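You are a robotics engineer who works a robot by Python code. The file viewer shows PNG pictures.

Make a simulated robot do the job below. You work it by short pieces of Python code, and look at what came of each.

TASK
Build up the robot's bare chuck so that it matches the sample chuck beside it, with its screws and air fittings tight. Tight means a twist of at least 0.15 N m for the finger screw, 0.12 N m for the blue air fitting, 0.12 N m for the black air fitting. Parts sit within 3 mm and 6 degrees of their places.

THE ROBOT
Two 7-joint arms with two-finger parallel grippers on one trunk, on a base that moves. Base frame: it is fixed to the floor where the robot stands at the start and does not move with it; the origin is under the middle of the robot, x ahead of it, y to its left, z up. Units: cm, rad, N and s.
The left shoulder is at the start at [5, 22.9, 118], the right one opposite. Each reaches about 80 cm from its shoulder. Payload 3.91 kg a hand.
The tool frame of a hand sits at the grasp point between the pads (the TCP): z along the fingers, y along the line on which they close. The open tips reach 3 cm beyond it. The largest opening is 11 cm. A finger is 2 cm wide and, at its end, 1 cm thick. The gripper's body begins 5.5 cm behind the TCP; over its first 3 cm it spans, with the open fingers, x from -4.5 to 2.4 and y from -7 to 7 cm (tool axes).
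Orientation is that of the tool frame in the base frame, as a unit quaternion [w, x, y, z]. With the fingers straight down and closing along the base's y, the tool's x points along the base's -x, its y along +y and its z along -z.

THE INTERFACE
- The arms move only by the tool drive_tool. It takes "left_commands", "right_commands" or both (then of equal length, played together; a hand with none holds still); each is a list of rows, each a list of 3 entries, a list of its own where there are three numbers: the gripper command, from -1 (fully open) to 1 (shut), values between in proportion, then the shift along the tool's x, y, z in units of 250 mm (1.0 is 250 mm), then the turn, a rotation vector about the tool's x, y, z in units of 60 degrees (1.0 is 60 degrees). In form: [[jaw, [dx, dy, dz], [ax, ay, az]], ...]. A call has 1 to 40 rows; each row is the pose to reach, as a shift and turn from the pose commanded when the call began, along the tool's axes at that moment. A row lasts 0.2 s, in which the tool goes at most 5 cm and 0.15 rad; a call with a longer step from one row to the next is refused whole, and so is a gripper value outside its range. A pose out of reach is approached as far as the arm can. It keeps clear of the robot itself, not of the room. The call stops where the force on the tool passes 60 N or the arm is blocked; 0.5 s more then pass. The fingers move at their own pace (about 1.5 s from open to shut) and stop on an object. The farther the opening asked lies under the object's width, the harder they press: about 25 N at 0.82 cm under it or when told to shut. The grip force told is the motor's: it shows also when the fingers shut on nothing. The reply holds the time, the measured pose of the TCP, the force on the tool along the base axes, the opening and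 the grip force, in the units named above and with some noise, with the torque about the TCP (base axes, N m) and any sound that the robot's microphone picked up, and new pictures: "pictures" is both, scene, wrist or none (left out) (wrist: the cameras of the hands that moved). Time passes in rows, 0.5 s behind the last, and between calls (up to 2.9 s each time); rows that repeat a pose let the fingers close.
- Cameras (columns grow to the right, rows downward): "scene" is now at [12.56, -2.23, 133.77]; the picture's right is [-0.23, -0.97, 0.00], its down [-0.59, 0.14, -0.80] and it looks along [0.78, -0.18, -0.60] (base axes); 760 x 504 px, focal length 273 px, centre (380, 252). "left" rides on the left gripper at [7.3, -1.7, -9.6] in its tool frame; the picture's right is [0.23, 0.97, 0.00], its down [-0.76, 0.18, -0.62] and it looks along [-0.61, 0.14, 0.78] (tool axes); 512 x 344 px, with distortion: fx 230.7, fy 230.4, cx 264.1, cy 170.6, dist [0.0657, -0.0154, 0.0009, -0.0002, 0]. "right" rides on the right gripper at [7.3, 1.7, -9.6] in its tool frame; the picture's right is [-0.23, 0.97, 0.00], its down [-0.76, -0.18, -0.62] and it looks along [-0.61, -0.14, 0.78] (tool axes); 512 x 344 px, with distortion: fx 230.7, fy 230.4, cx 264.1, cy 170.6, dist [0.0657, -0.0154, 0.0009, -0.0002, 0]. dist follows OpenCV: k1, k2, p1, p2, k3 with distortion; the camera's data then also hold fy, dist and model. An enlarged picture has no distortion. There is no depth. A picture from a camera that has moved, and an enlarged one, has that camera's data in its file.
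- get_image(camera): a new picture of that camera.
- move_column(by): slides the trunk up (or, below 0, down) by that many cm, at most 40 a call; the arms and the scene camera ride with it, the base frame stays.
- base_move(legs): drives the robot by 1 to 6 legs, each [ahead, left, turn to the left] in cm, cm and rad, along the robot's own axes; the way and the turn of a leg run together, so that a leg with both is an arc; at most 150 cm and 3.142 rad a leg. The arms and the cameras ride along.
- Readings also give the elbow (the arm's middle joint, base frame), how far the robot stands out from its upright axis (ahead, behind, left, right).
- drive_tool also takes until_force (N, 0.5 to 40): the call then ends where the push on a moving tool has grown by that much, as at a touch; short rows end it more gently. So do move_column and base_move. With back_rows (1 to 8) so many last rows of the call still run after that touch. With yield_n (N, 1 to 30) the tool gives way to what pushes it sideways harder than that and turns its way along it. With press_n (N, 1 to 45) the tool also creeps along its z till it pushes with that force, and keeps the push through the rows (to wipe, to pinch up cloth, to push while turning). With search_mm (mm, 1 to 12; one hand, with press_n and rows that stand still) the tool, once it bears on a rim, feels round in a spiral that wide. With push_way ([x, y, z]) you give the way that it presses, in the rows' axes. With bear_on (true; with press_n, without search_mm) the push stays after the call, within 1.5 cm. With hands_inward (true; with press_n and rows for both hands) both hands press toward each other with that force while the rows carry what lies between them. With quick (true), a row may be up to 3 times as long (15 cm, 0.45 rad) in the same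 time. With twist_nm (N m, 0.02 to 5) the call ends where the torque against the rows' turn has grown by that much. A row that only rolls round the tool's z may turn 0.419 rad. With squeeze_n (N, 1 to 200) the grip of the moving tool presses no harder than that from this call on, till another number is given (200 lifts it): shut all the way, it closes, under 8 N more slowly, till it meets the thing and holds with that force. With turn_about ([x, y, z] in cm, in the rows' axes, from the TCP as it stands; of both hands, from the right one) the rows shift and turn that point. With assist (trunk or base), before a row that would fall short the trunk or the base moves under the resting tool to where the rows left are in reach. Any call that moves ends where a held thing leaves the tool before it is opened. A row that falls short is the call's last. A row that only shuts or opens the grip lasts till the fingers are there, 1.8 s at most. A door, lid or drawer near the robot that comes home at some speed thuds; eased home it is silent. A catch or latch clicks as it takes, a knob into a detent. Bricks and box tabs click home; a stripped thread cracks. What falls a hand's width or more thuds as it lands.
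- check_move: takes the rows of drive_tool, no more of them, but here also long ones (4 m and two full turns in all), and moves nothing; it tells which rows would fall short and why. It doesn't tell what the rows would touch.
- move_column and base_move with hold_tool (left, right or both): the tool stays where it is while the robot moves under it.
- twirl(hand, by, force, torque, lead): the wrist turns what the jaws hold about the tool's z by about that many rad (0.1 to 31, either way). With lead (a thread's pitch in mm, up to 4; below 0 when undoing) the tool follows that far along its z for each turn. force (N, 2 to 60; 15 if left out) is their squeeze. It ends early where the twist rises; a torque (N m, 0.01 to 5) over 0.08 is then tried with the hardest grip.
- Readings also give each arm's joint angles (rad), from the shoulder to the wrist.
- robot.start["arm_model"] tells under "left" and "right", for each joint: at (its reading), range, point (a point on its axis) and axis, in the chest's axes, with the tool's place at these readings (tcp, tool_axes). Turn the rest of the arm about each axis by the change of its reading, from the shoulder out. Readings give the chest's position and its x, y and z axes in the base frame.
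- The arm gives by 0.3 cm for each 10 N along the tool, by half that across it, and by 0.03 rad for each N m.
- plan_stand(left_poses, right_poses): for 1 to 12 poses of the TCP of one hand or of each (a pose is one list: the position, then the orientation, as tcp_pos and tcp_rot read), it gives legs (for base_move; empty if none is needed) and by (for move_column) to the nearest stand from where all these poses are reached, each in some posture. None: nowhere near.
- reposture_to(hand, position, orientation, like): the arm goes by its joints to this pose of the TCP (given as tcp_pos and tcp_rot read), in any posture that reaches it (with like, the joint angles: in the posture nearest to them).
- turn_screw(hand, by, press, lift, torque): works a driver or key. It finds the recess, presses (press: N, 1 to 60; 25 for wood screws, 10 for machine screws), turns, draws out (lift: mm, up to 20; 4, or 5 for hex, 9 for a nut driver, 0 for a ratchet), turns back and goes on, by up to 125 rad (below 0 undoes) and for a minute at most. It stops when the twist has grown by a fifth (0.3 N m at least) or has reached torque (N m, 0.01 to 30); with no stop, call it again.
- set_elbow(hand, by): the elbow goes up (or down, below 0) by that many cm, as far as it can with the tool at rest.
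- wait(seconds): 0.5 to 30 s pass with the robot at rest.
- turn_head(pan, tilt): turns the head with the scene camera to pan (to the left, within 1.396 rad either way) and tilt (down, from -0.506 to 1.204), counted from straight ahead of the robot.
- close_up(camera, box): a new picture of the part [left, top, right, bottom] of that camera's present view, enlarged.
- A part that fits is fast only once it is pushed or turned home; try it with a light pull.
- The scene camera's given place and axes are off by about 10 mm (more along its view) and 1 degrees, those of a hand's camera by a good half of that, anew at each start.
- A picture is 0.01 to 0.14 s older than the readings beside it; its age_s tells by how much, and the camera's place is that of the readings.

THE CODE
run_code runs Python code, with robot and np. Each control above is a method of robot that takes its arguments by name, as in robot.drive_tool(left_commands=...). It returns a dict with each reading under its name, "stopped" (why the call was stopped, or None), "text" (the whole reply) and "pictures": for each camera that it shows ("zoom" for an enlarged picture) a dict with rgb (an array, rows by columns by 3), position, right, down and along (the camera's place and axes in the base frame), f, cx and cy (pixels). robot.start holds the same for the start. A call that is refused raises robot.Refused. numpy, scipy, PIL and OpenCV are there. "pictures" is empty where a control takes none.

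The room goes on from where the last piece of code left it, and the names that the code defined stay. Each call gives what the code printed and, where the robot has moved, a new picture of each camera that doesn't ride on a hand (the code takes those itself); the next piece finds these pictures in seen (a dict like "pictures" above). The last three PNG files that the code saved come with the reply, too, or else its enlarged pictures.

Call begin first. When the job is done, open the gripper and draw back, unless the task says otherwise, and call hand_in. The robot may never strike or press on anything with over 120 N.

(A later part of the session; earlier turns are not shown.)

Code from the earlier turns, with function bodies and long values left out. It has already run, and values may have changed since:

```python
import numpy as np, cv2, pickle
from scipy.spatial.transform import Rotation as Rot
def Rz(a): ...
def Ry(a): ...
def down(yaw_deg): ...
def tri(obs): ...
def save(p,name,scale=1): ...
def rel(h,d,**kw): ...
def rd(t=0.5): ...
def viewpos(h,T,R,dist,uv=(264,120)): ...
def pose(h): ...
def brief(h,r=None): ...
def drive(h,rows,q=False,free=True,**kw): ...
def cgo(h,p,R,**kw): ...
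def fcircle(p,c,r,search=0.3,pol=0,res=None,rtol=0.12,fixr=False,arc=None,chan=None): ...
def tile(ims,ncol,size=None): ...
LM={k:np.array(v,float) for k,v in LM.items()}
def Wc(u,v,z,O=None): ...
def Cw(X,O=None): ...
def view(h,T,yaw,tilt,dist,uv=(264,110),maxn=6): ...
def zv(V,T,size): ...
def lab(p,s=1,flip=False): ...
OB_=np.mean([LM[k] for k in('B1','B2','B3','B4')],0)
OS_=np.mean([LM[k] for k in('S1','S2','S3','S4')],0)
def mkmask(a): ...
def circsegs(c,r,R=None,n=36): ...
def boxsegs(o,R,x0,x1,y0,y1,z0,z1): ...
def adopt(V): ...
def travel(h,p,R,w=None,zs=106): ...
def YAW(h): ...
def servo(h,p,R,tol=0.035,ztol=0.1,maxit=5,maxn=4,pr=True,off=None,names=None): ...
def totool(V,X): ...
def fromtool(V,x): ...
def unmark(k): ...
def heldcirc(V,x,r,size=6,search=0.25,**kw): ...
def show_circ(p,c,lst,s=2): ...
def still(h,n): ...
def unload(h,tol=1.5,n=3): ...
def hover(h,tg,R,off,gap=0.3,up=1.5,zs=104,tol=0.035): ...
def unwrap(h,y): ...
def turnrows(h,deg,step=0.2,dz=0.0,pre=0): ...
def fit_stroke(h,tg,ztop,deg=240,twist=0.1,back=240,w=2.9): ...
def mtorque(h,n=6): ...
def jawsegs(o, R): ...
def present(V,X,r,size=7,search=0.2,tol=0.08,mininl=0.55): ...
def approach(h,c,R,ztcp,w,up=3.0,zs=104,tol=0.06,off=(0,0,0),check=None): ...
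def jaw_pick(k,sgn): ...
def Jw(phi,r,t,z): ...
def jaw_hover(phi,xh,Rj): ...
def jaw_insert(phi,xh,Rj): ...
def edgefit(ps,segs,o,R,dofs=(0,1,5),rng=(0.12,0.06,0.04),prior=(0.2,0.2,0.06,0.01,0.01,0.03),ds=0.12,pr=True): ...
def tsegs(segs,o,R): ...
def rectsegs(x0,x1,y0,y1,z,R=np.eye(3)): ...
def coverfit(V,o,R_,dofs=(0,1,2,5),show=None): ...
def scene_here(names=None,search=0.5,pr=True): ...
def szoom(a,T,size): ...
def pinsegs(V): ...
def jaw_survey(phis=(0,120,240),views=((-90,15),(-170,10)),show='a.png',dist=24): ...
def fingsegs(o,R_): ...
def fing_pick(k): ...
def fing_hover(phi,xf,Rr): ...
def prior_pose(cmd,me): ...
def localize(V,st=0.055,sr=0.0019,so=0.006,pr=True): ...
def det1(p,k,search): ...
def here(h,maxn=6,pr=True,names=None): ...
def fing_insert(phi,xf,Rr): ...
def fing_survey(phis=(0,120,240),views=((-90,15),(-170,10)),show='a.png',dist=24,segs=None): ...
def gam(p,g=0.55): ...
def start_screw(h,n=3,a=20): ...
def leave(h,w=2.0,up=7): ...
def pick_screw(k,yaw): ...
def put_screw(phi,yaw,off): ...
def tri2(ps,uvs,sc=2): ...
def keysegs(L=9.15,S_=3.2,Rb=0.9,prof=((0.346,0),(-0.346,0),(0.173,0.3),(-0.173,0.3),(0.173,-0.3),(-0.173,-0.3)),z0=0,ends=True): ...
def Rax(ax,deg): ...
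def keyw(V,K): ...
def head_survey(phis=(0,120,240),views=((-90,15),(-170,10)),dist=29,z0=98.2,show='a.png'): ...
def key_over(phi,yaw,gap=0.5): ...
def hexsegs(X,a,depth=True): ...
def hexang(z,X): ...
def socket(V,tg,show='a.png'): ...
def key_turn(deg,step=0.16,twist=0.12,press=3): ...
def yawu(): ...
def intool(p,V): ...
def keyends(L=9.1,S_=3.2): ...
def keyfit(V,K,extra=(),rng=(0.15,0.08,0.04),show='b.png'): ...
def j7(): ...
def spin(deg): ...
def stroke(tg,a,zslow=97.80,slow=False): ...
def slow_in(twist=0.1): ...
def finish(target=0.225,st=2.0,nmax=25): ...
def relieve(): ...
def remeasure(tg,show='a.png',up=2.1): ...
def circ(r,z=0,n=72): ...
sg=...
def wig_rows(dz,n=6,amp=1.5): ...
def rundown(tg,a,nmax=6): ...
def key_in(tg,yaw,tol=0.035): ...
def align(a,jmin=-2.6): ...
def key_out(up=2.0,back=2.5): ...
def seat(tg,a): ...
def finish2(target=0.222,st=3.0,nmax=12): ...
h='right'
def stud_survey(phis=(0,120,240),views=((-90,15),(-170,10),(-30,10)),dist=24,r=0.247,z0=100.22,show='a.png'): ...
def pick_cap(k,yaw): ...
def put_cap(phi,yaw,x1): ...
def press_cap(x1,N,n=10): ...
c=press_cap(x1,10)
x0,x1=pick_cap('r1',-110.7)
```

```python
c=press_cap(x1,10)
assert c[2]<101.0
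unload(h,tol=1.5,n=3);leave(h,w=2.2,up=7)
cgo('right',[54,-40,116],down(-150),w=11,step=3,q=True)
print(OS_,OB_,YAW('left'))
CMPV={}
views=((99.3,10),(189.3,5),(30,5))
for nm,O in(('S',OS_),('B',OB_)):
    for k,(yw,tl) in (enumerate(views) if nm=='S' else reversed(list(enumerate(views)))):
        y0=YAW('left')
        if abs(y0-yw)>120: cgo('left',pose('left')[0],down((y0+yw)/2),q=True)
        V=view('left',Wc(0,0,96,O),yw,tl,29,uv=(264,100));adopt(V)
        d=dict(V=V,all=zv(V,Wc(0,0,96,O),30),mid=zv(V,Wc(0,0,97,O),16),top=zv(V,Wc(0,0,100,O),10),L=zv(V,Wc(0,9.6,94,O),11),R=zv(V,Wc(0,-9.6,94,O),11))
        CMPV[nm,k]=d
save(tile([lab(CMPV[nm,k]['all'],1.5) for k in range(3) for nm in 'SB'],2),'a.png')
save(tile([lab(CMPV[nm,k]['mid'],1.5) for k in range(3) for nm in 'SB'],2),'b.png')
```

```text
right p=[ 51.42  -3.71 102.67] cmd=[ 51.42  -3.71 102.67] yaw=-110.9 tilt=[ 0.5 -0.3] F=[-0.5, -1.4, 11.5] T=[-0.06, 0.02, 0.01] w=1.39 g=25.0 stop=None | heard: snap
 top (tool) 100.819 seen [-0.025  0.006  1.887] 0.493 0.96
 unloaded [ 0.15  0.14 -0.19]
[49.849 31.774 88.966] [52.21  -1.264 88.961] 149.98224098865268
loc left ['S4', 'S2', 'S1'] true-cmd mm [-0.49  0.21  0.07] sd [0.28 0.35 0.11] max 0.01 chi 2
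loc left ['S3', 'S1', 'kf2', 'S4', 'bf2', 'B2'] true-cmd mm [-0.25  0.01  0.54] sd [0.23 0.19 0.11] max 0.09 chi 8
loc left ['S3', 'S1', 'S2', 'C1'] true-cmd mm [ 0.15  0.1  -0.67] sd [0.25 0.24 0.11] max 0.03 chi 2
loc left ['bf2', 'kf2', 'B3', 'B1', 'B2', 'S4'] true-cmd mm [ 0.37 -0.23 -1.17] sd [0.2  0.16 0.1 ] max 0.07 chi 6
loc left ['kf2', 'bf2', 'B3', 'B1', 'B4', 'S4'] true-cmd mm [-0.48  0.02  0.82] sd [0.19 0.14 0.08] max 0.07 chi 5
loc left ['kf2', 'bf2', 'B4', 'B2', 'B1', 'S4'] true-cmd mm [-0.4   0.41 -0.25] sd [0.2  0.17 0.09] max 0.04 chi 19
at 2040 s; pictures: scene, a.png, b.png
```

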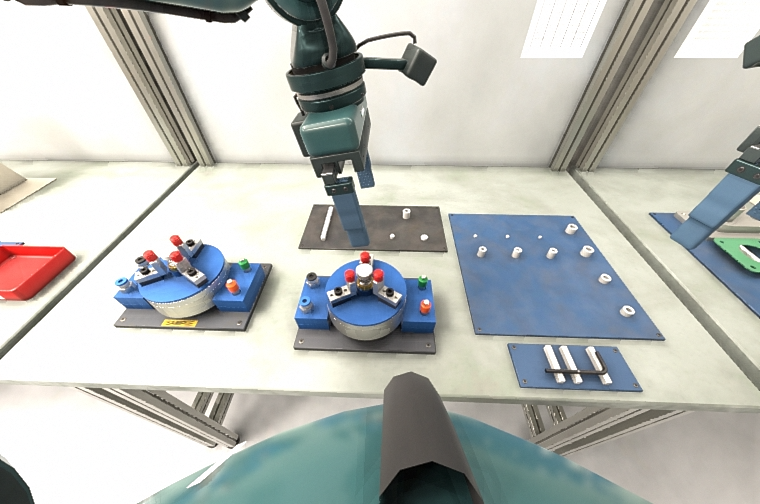

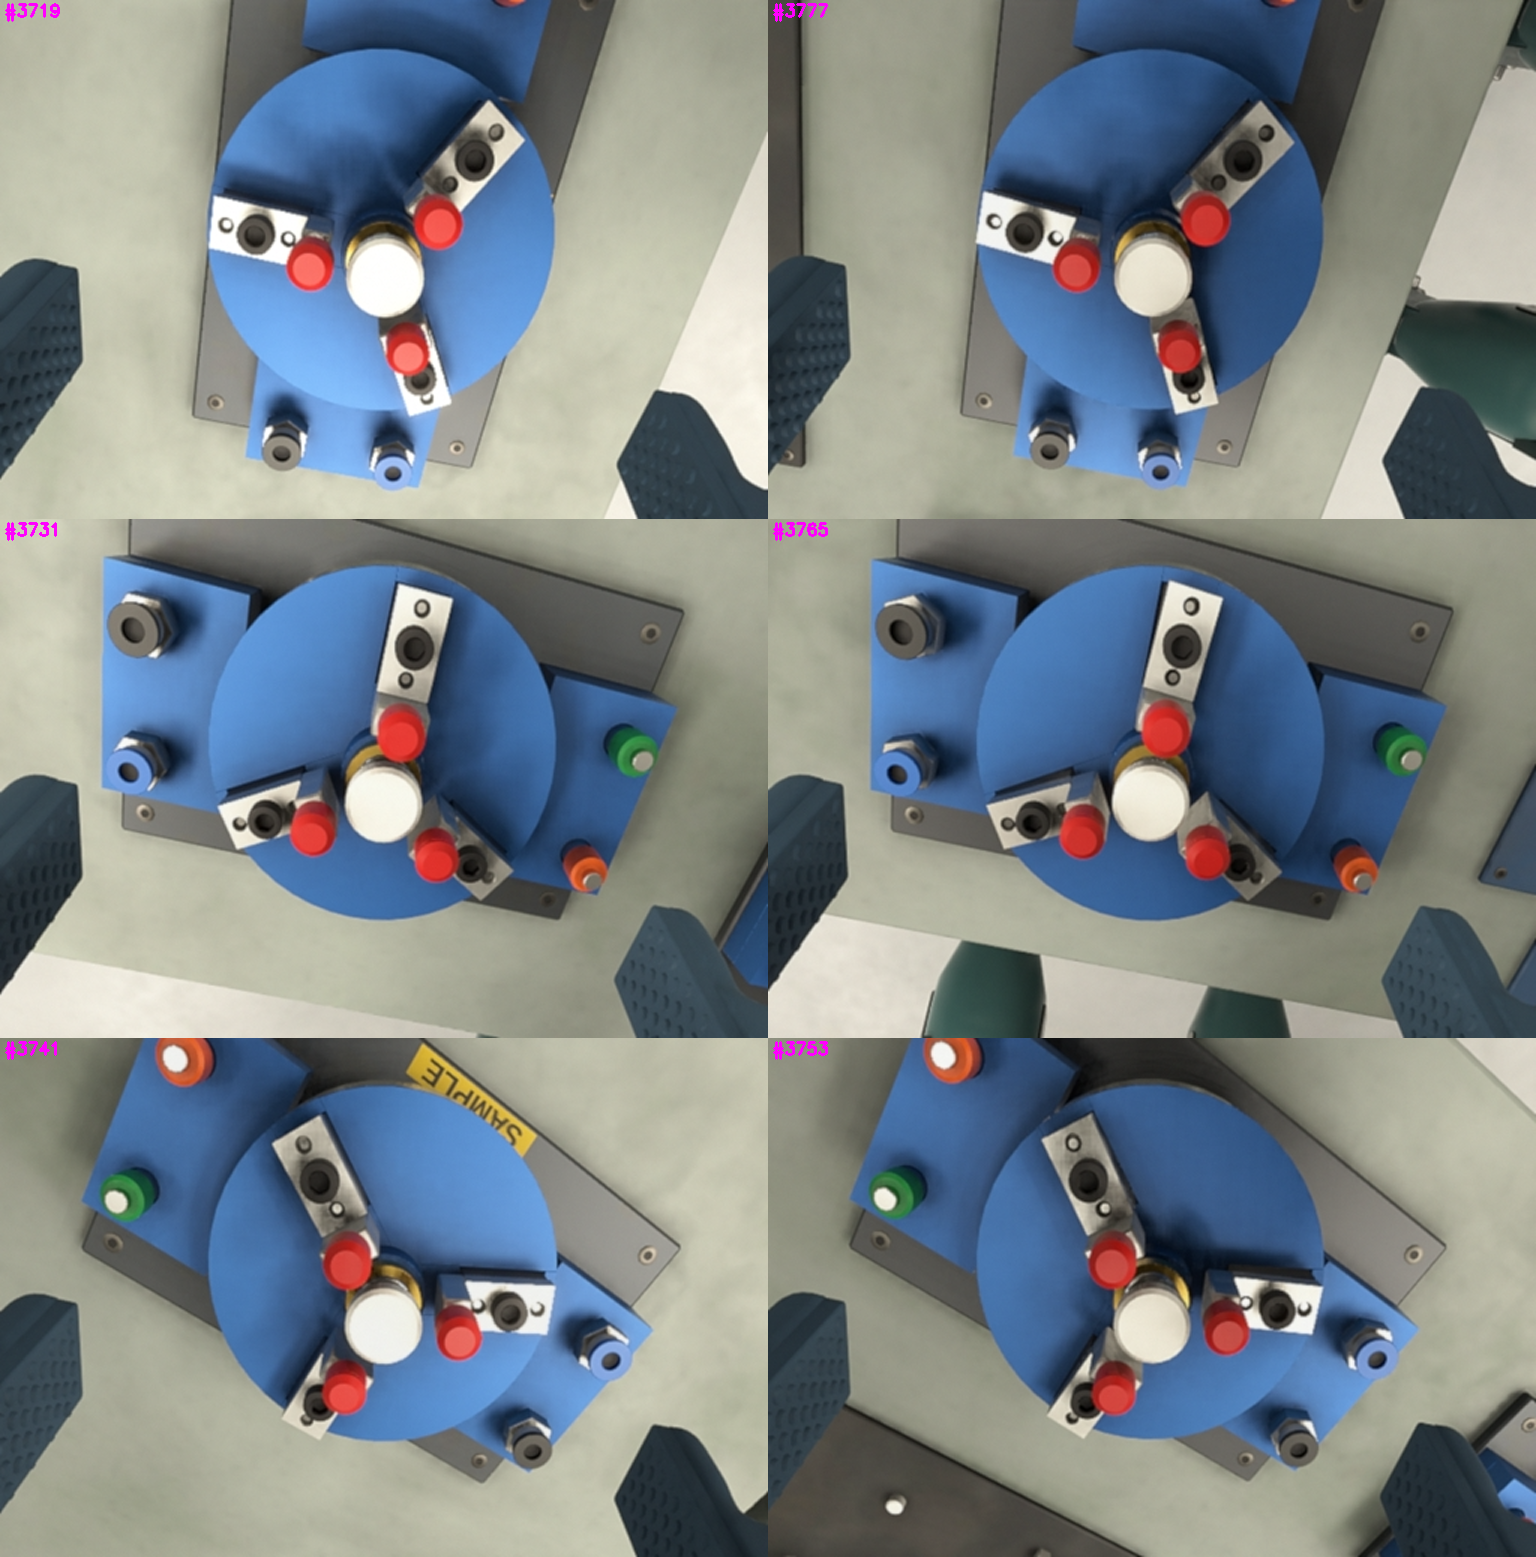

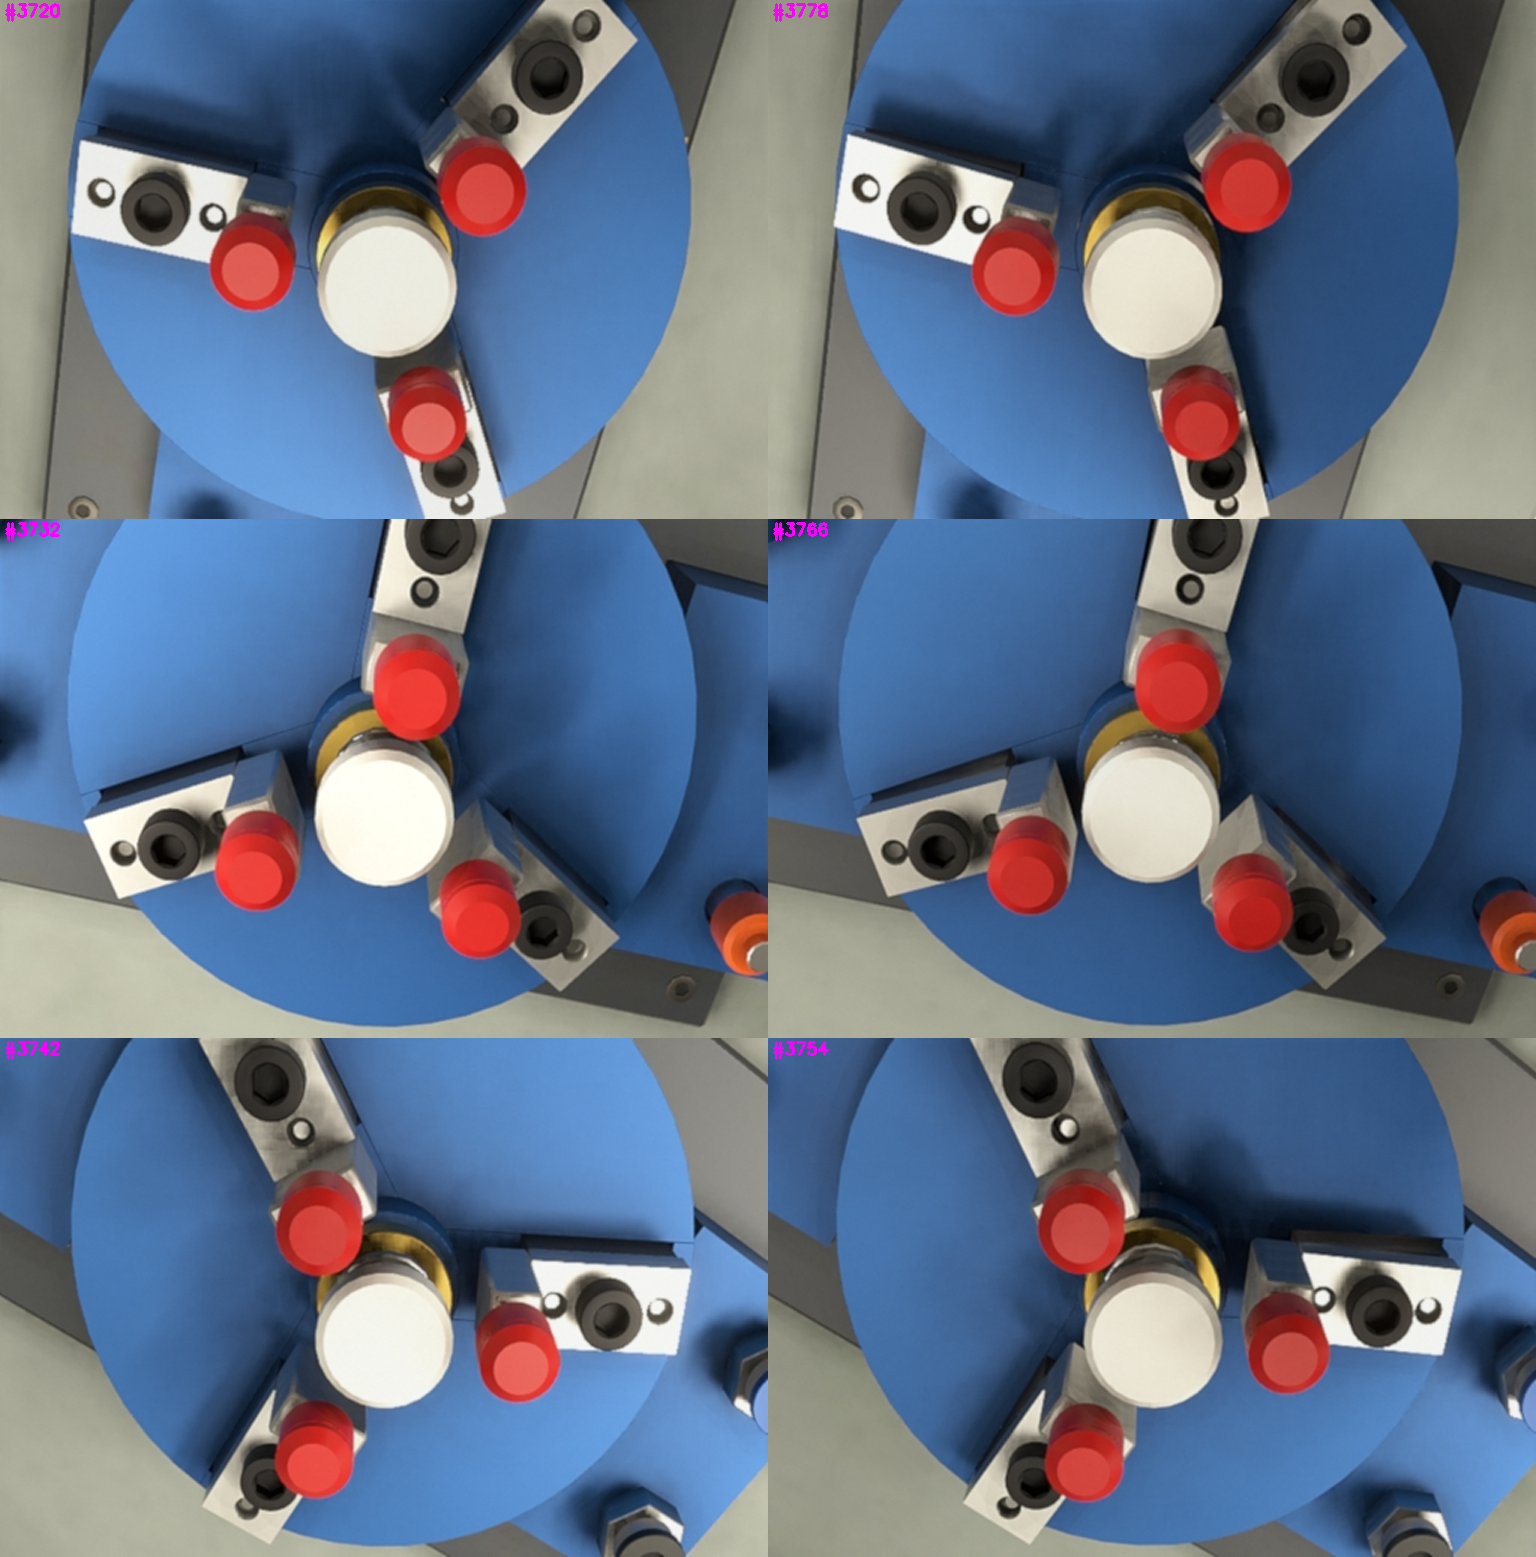

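```python
def pol(phi,r): return (r*np.cos(np.radians(phi)),r*np.sin(np.radians(phi)))
print(Cw(LM['kf2']),Cw(LM['bf2']))
items=[('cap%d'%f,pol(f,2.5)+(100.9,),0.5,'top') for f in(0,120,240)]+[('screw%d'%f,pol(f,4.68)+(97.73,),0.376,'mid') for f in(0,120,240)]
items+=[('pin',(0,0,99.85),1.16,'top'),('black',tuple(Cw(LM['kf2'])),0.895,'L'),('blue',tuple(Cw(LM['bf2'])),0.895,'L'),('green',(2.6,-9.8,95.6),0.35,'R'),('orange',(-2.6,-9.8,95.6),0.35,'R')]
RES={}
for n,c,r,key in items:
    for nm,O in(('S',OS_),('B',OB_)):
        X=Wc(*c,O);ob=[];rr=[]
        for k in range(3):
            p=gam(CMPV[nm,k][key],0.7)
            try: o=fcircle(p,X,r,0.3 if n in('green','orange') else 0.2,0,rtol=0.06 if r>0.6 else 0.1)
            except Exception as e: o=None
            if o is not None and o['inl']>0.5: ob.append((p,)+tuple(o['uv']));rr.append(round(float(o['r']),2))
        if len(ob)>=2:
            Y,e=tri(ob);RES[n,nm]=Cw(Y,O)
            if nm=='B' and (n,'S') in RES: print(n,'sample',RES[n,'S'].round(2),'diff mm',((RES[n,'B']-RES[n,'S'])*10).round(1),'res',e.max().round(3),rr)
        else: print(n,nm,'too few')
for nm,O in(('S',OS_),('B',OB_)):
    ps=[CMPV[nm,k]['mid'] for k in range(3)]
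    o,R_=edgefit(ps,circ(6.8),Wc(0,0,95.12,O),np.eye(3),dofs=(0,1,2,3,4),rng=(0.15,0.08,0.05),prior=(.3,.3,.3,.03,.03,.03),pr=False);print(nm,'cover',Cw(o,O).round(3),np.degrees(R_[:2,2]).round(2))
    for phi in(0,120,240):
        R0_=Rz(np.radians(9.3+phi+180))
        o,R_=edgefit(ps,sg,Wc(*pol(phi,4.68),96.92,O),R0_,dofs=(0,1,2,5),rng=(0.15,0.06,0.04),pr=False)
        print('  finger',phi,(Cw(o,O)-[*pol(phi,4.68),96.92]).round(2),'yaw %.1f'%np.degrees(Rot.from_matrix(R_@R0_.T).as_rotvec()[2]))
save(tile([lab(CMPV[nm,k][kk]) for kk in 'RL' for nm in 'SB' for k in range(3)],3),'a.png');rd(0.5);
```

```text
[ 2.6    9.8   94.885] [-2.6    9.8   94.885]
cap0 sample [  2.51  -0.01 100.9 ] diff mm [ 0.7  1.3 -0.6] res 0.013 [0.5, 0.5, 0.5]
cap120 sample [ -1.24   2.16 100.91] diff mm [-1.1 -0.6 -0.7] res 0.011 [0.5, 0.5, 0.5]
cap240 sample [ -1.24  -2.18 100.9 ] diff mm [ 0.7 -0.6 -0.7] res 0.011 [0.5, 0.49, 0.5]
screw0 sample [ 4.66 -0.01 97.78] diff mm [ 0.2  0.1 -0.7] res 0.01 [0.37, 0.37, 0.37]
screw120 sample [-2.31  4.02 97.79] diff mm [-0.4  0.3 -0.6] res 0.005 [0.36, 0.36, 0.37]
screw240 sample [-2.31 -4.04 97.8 ] diff mm [ 0.1  0.3 -0.7] res 0.001 [0.37, 0.37, 0.37]
pin sample [  0.     0.01 100.16] diff mm [ 0.4  0.6 -0.7] res 0.027 [1.21, 1.2, 1.2]
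black sample [ 2.61  9.8  94.88] diff mm [-0.1 -0.1  0.2] res 0.009 [0.89, 0.89, 0.89]
blue sample [-2.59  9.8  94.86] diff mm [-0.1  0.1 -0.1] res 0.006 [0.89, 0.88, 0.88]
green sample [ 2.61 -9.8  95.7 ] diff mm [-0.3  0.2 -0.4] res 0.001 [0.36, 0.36]
orange sample [-2.58 -9.79 95.73] diff mm [-0.3 -0.4 -0.5] res 0.019 [0.38, 0.36, 0.36]
S cover [ 0.012 -0.008 95.137] [ 0.05 -0.09]
  finger 0 [ 0.   -0.01  0.03] yaw 0.0
  finger 120 [ 0.01 -0.01  0.04] yaw -0.0
  finger 240 [ 0.01 -0.01  0.01] yaw -0.4
B cover [-0.003  0.011 95.111] [-0.06 -0.09]
  finger 0 [ 0.05 -0.01  0.02] yaw -2.8
  finger 120 [-0.   -0.01 -0.01] yaw -2.5
  finger 240 [ 0.    0.   -0.02] yaw -2.8
at 2040 s; pictures: scene, a.png
```

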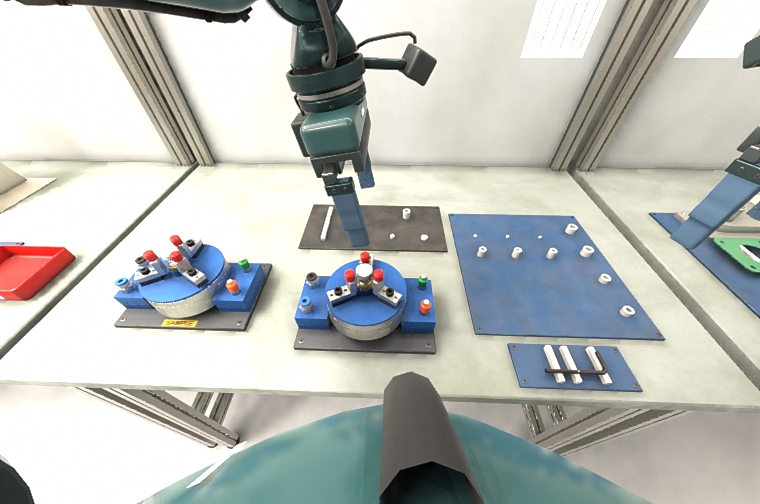

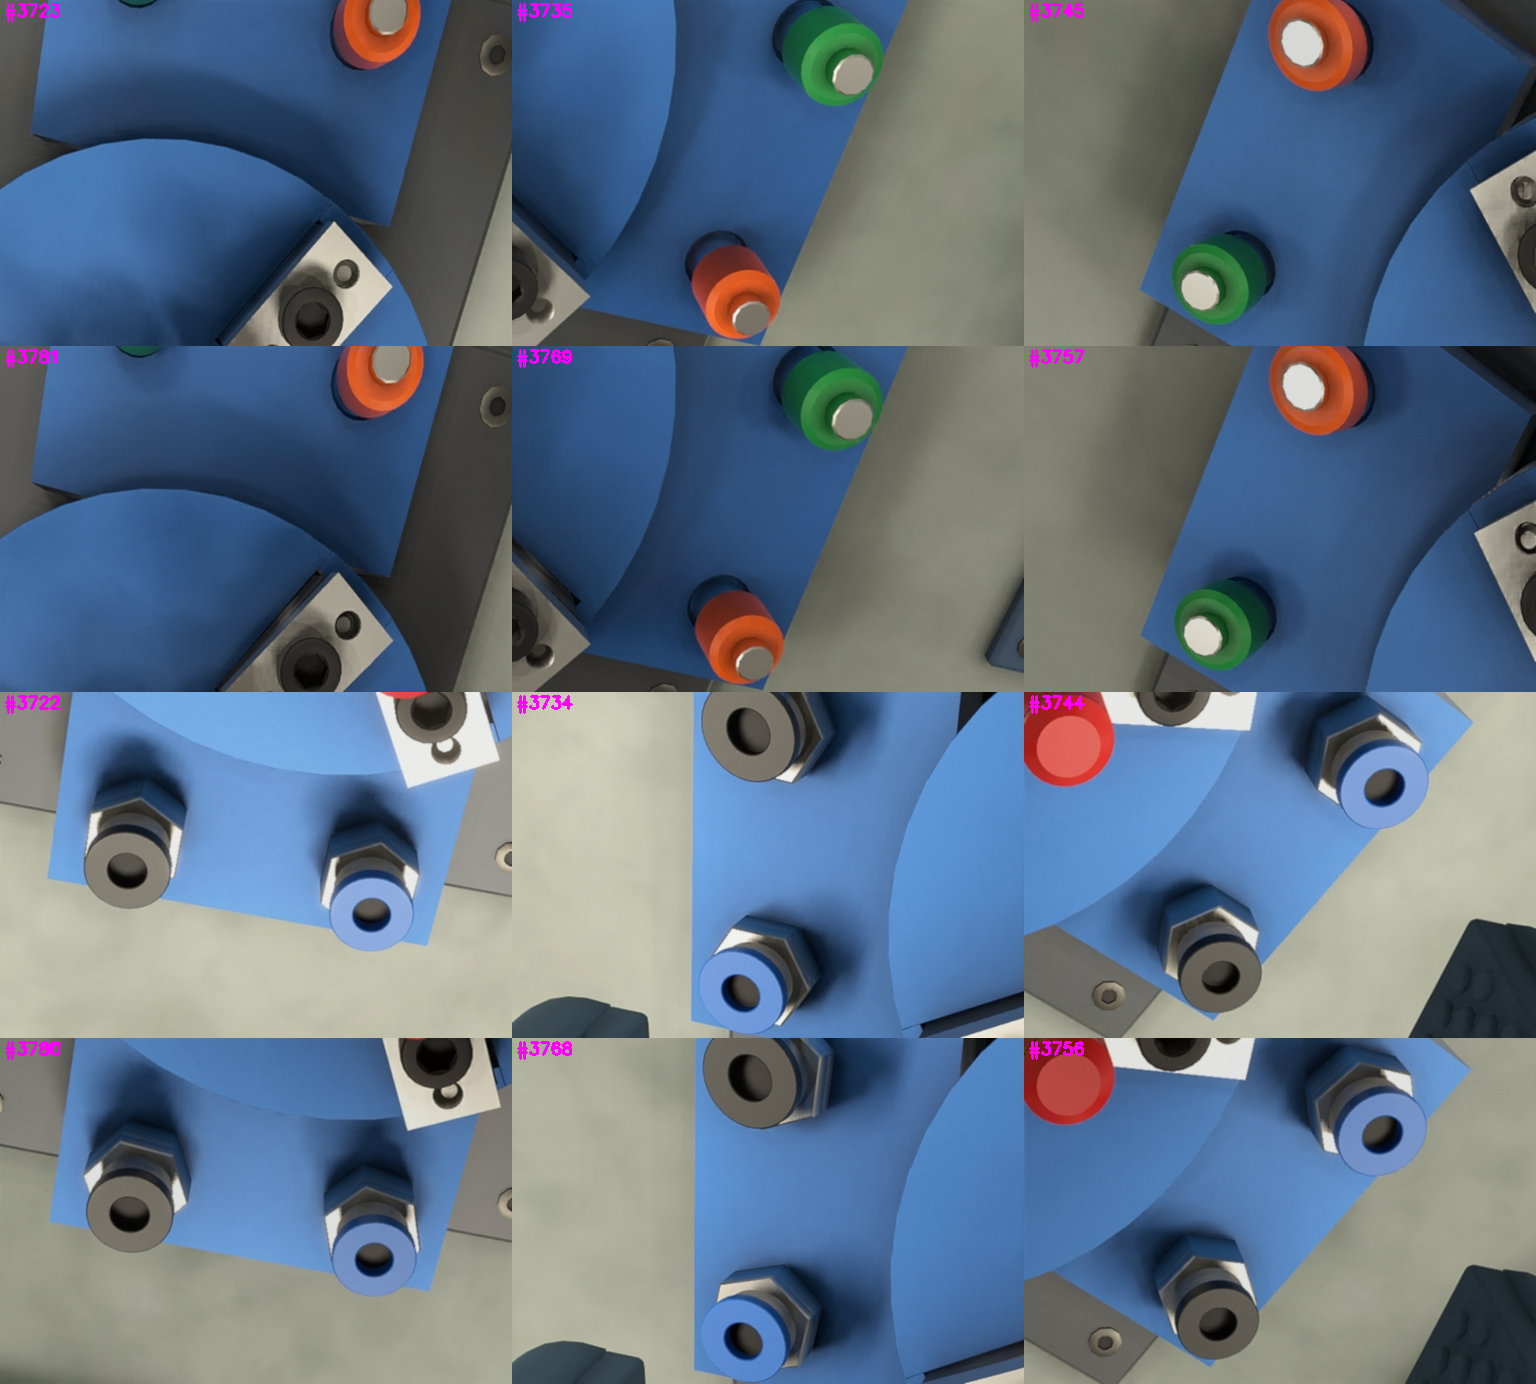

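```python
ims=[];ims2=[]
R=down(129.3)@Ry(np.radians(-20))
for nm,O in(('B',OB_),('S',OS_)):
    T=Wc(0,0,97.5,O);p=viewpos('left',T,R,30,(264,110));print(nm,Cw(p,O),Cw(p+R@[7.3,-1.7,-9.6],O),Cw(p+R@[0,0,3],O))
    assert (p+R@[0,0,3])[2]>103
    cgo('left',p+[0,0,6],R,q=True,step=3);cgo('left',p,R,q=True,step=2,hold=2)
    V=here('left',5);adopt(V)
    ims.append(lab(gam(zv(V,T,9),0.8),1.5));ims2.append(lab(gam(zv(V,Wc(0,0,95,O),22),0.8),1.5))
    rel('left',[0,0,6],q=True)
save(tile(ims[::-1]+ims2[::-1],2),'a.png')
```

```text
B [  6.063  -8.453 112.714] [ 12.607 -16.387 119.238] [  5.55   -7.564 109.895]
loc left ['kf2', 'bf2', 'B2', 'C1', 'S4'] true-cmd mm [-0.4   0.15  0.22] sd [0.18 0.16 0.19] max 0.03 chi 2
S [  6.063  -8.453 112.714] [ 12.607 -16.387 119.238] [  5.55   -7.564 109.895]
loc left ['S2'] true-cmd mm [ 0.26 -0.73  0.29] sd [0.41 0.47 0.49] max 0.00 chi 0
at 2049 s; pictures: scene, a.png
```

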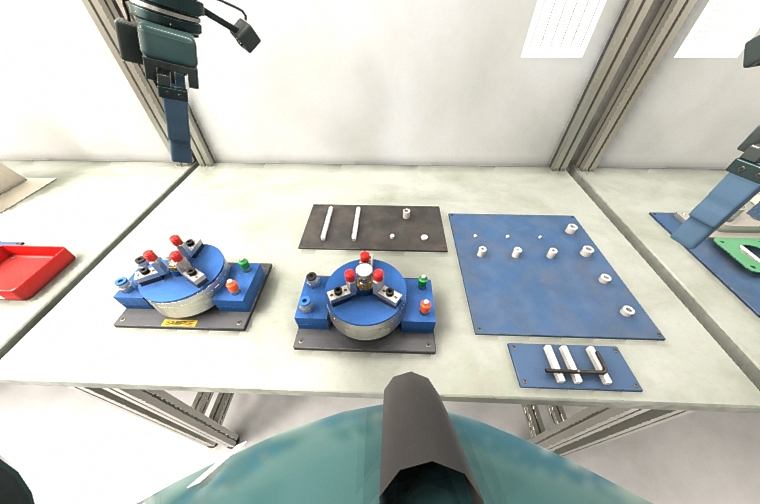

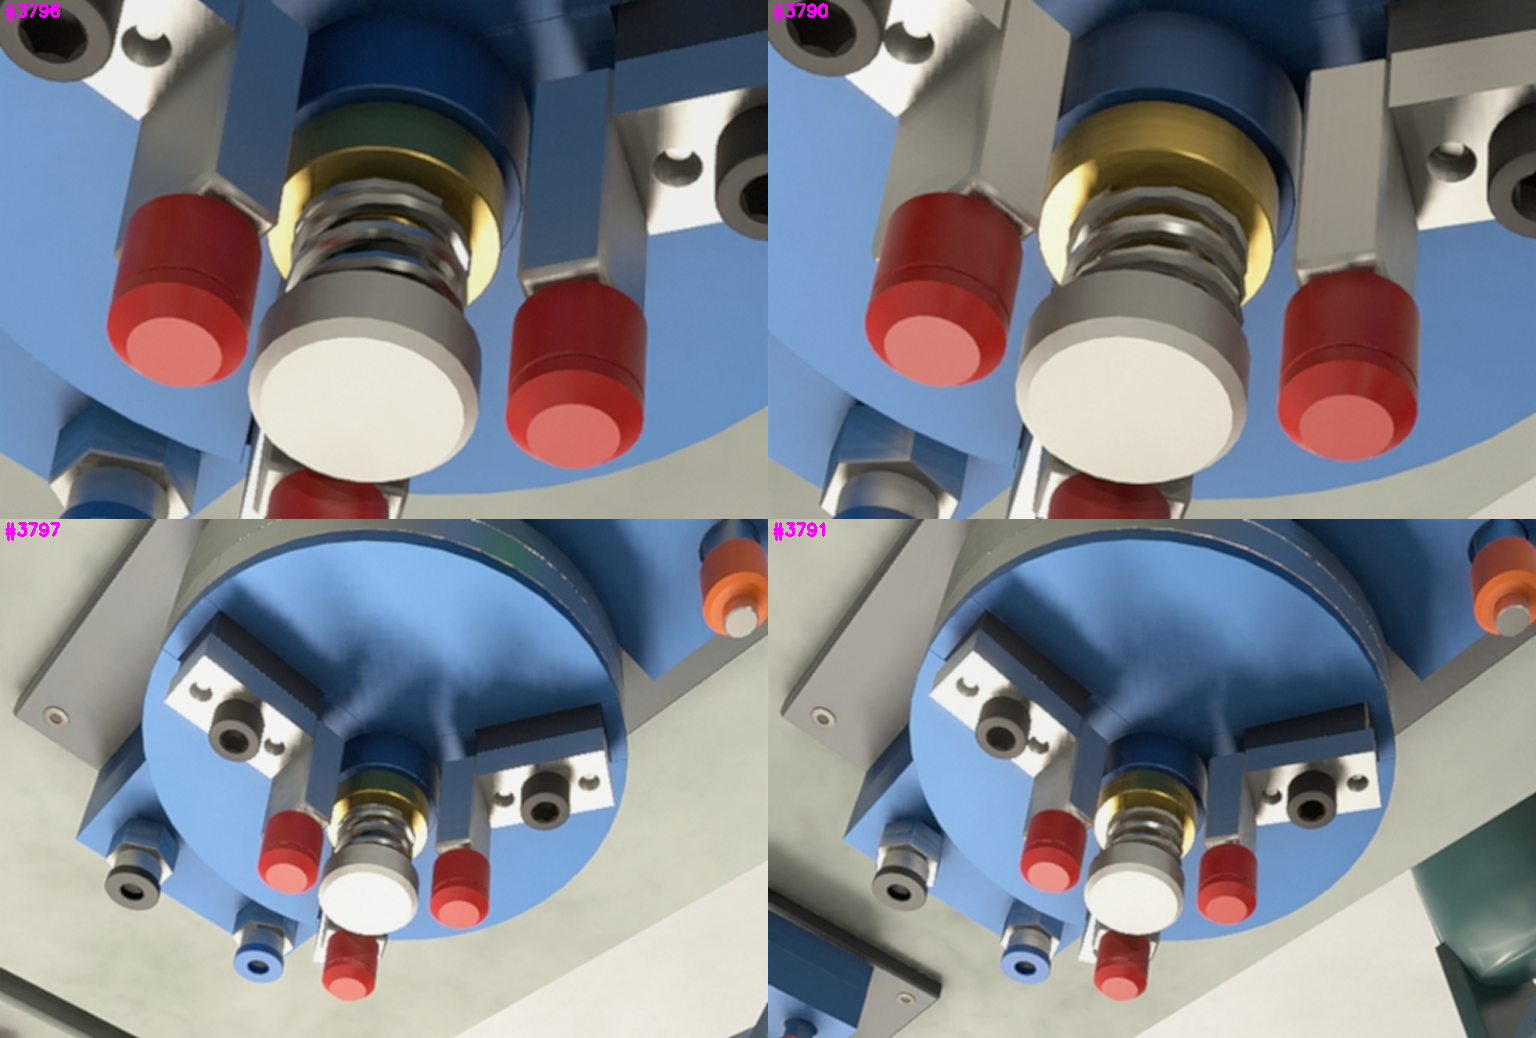

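```python
cgo('left',[48,30,120],down(130),w=11,q=True,step=3)
cgo('right',[54,-40,118],down(-150),w=11,q=True,step=3)
rd(2);brief('left');brief('right')
sa=scene_here(search=0.6)
save(szoom(sa,Wc(0,0,95),28),'a.png',1.5);save(szoom(sa,Wc(8,-32,89),60),'b.png',1.5)
```

```text
left p=[ 48.07  29.85 120.04] cmd=[ 48.    29.99 120.  ] yaw=129.8 tilt=[0.2 0.2] F=[-0.9, -0.2, 0.6] T=[-0.03, -0.02, -0.01] w=10.97 g=0.0 stop=None
right p=[ 53.85 -39.91 118.05] cmd=[ 53.96 -39.98 118.01] yaw=-149.9 tilt=[-0.   0.1] F=[0.2, -0.4, 0.0] T=[0.01, -0.03, 0.0] w=10.98 g=0.0 stop=None
scene ['B1', 'B4', 'M1', 'M4', 'C1', 'C4', 'S4', 'K1', 'C3'] [-0.209  0.818  1.069] [ 0.469 -0.001  0.442] max mm 0.09
at 2053 s; pictures: scene, a.png, b.png
```

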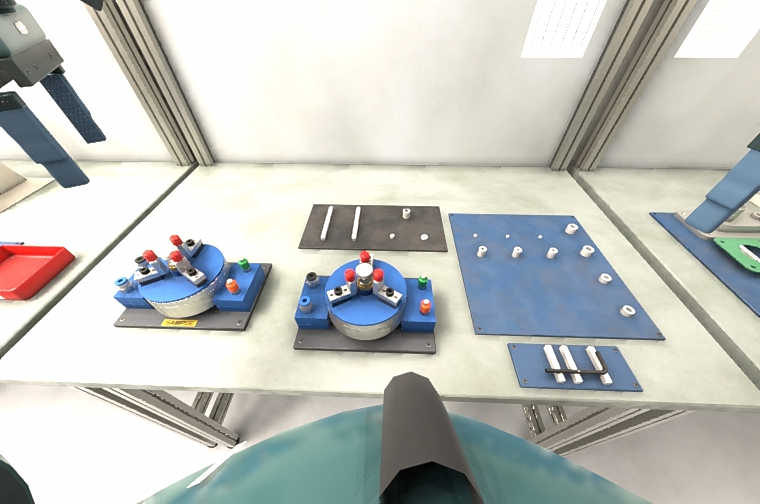

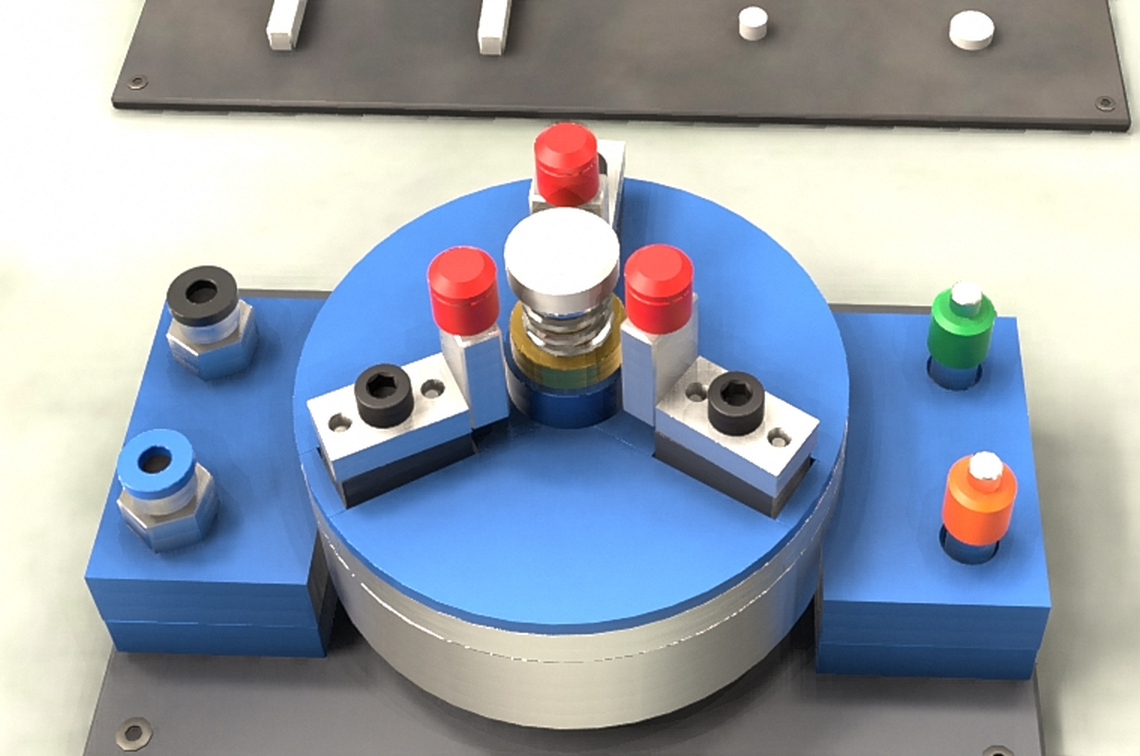

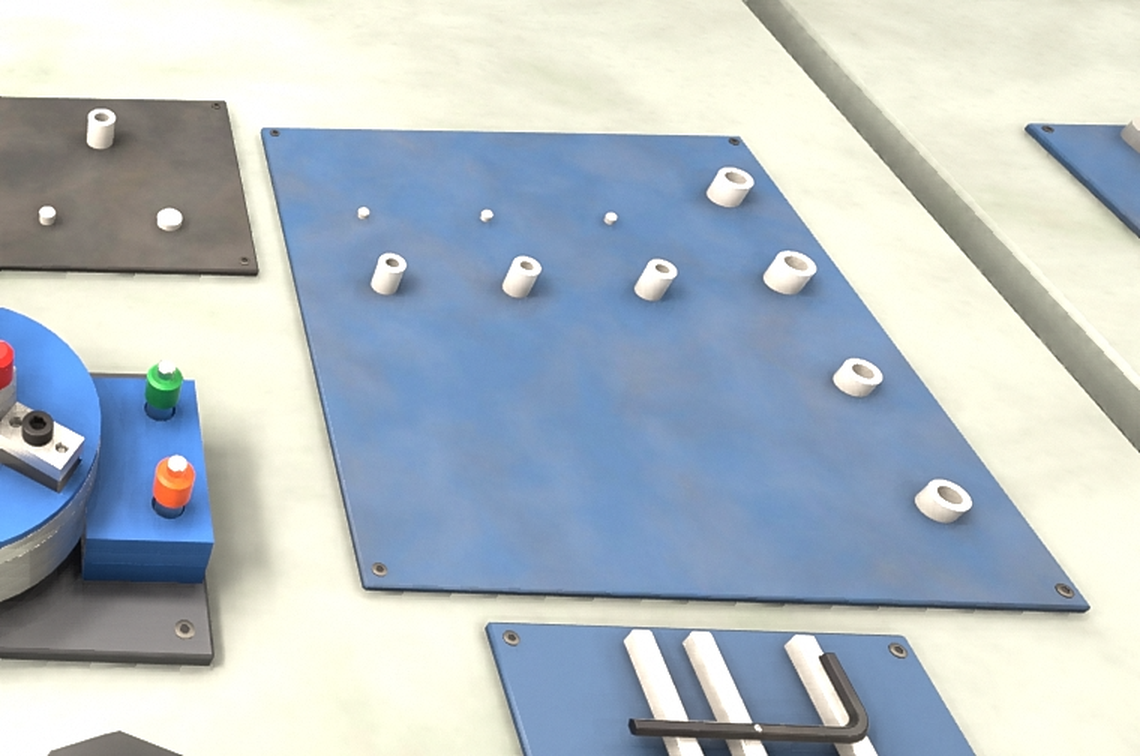

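Request:
hand_in()

```text
Handed in.
```

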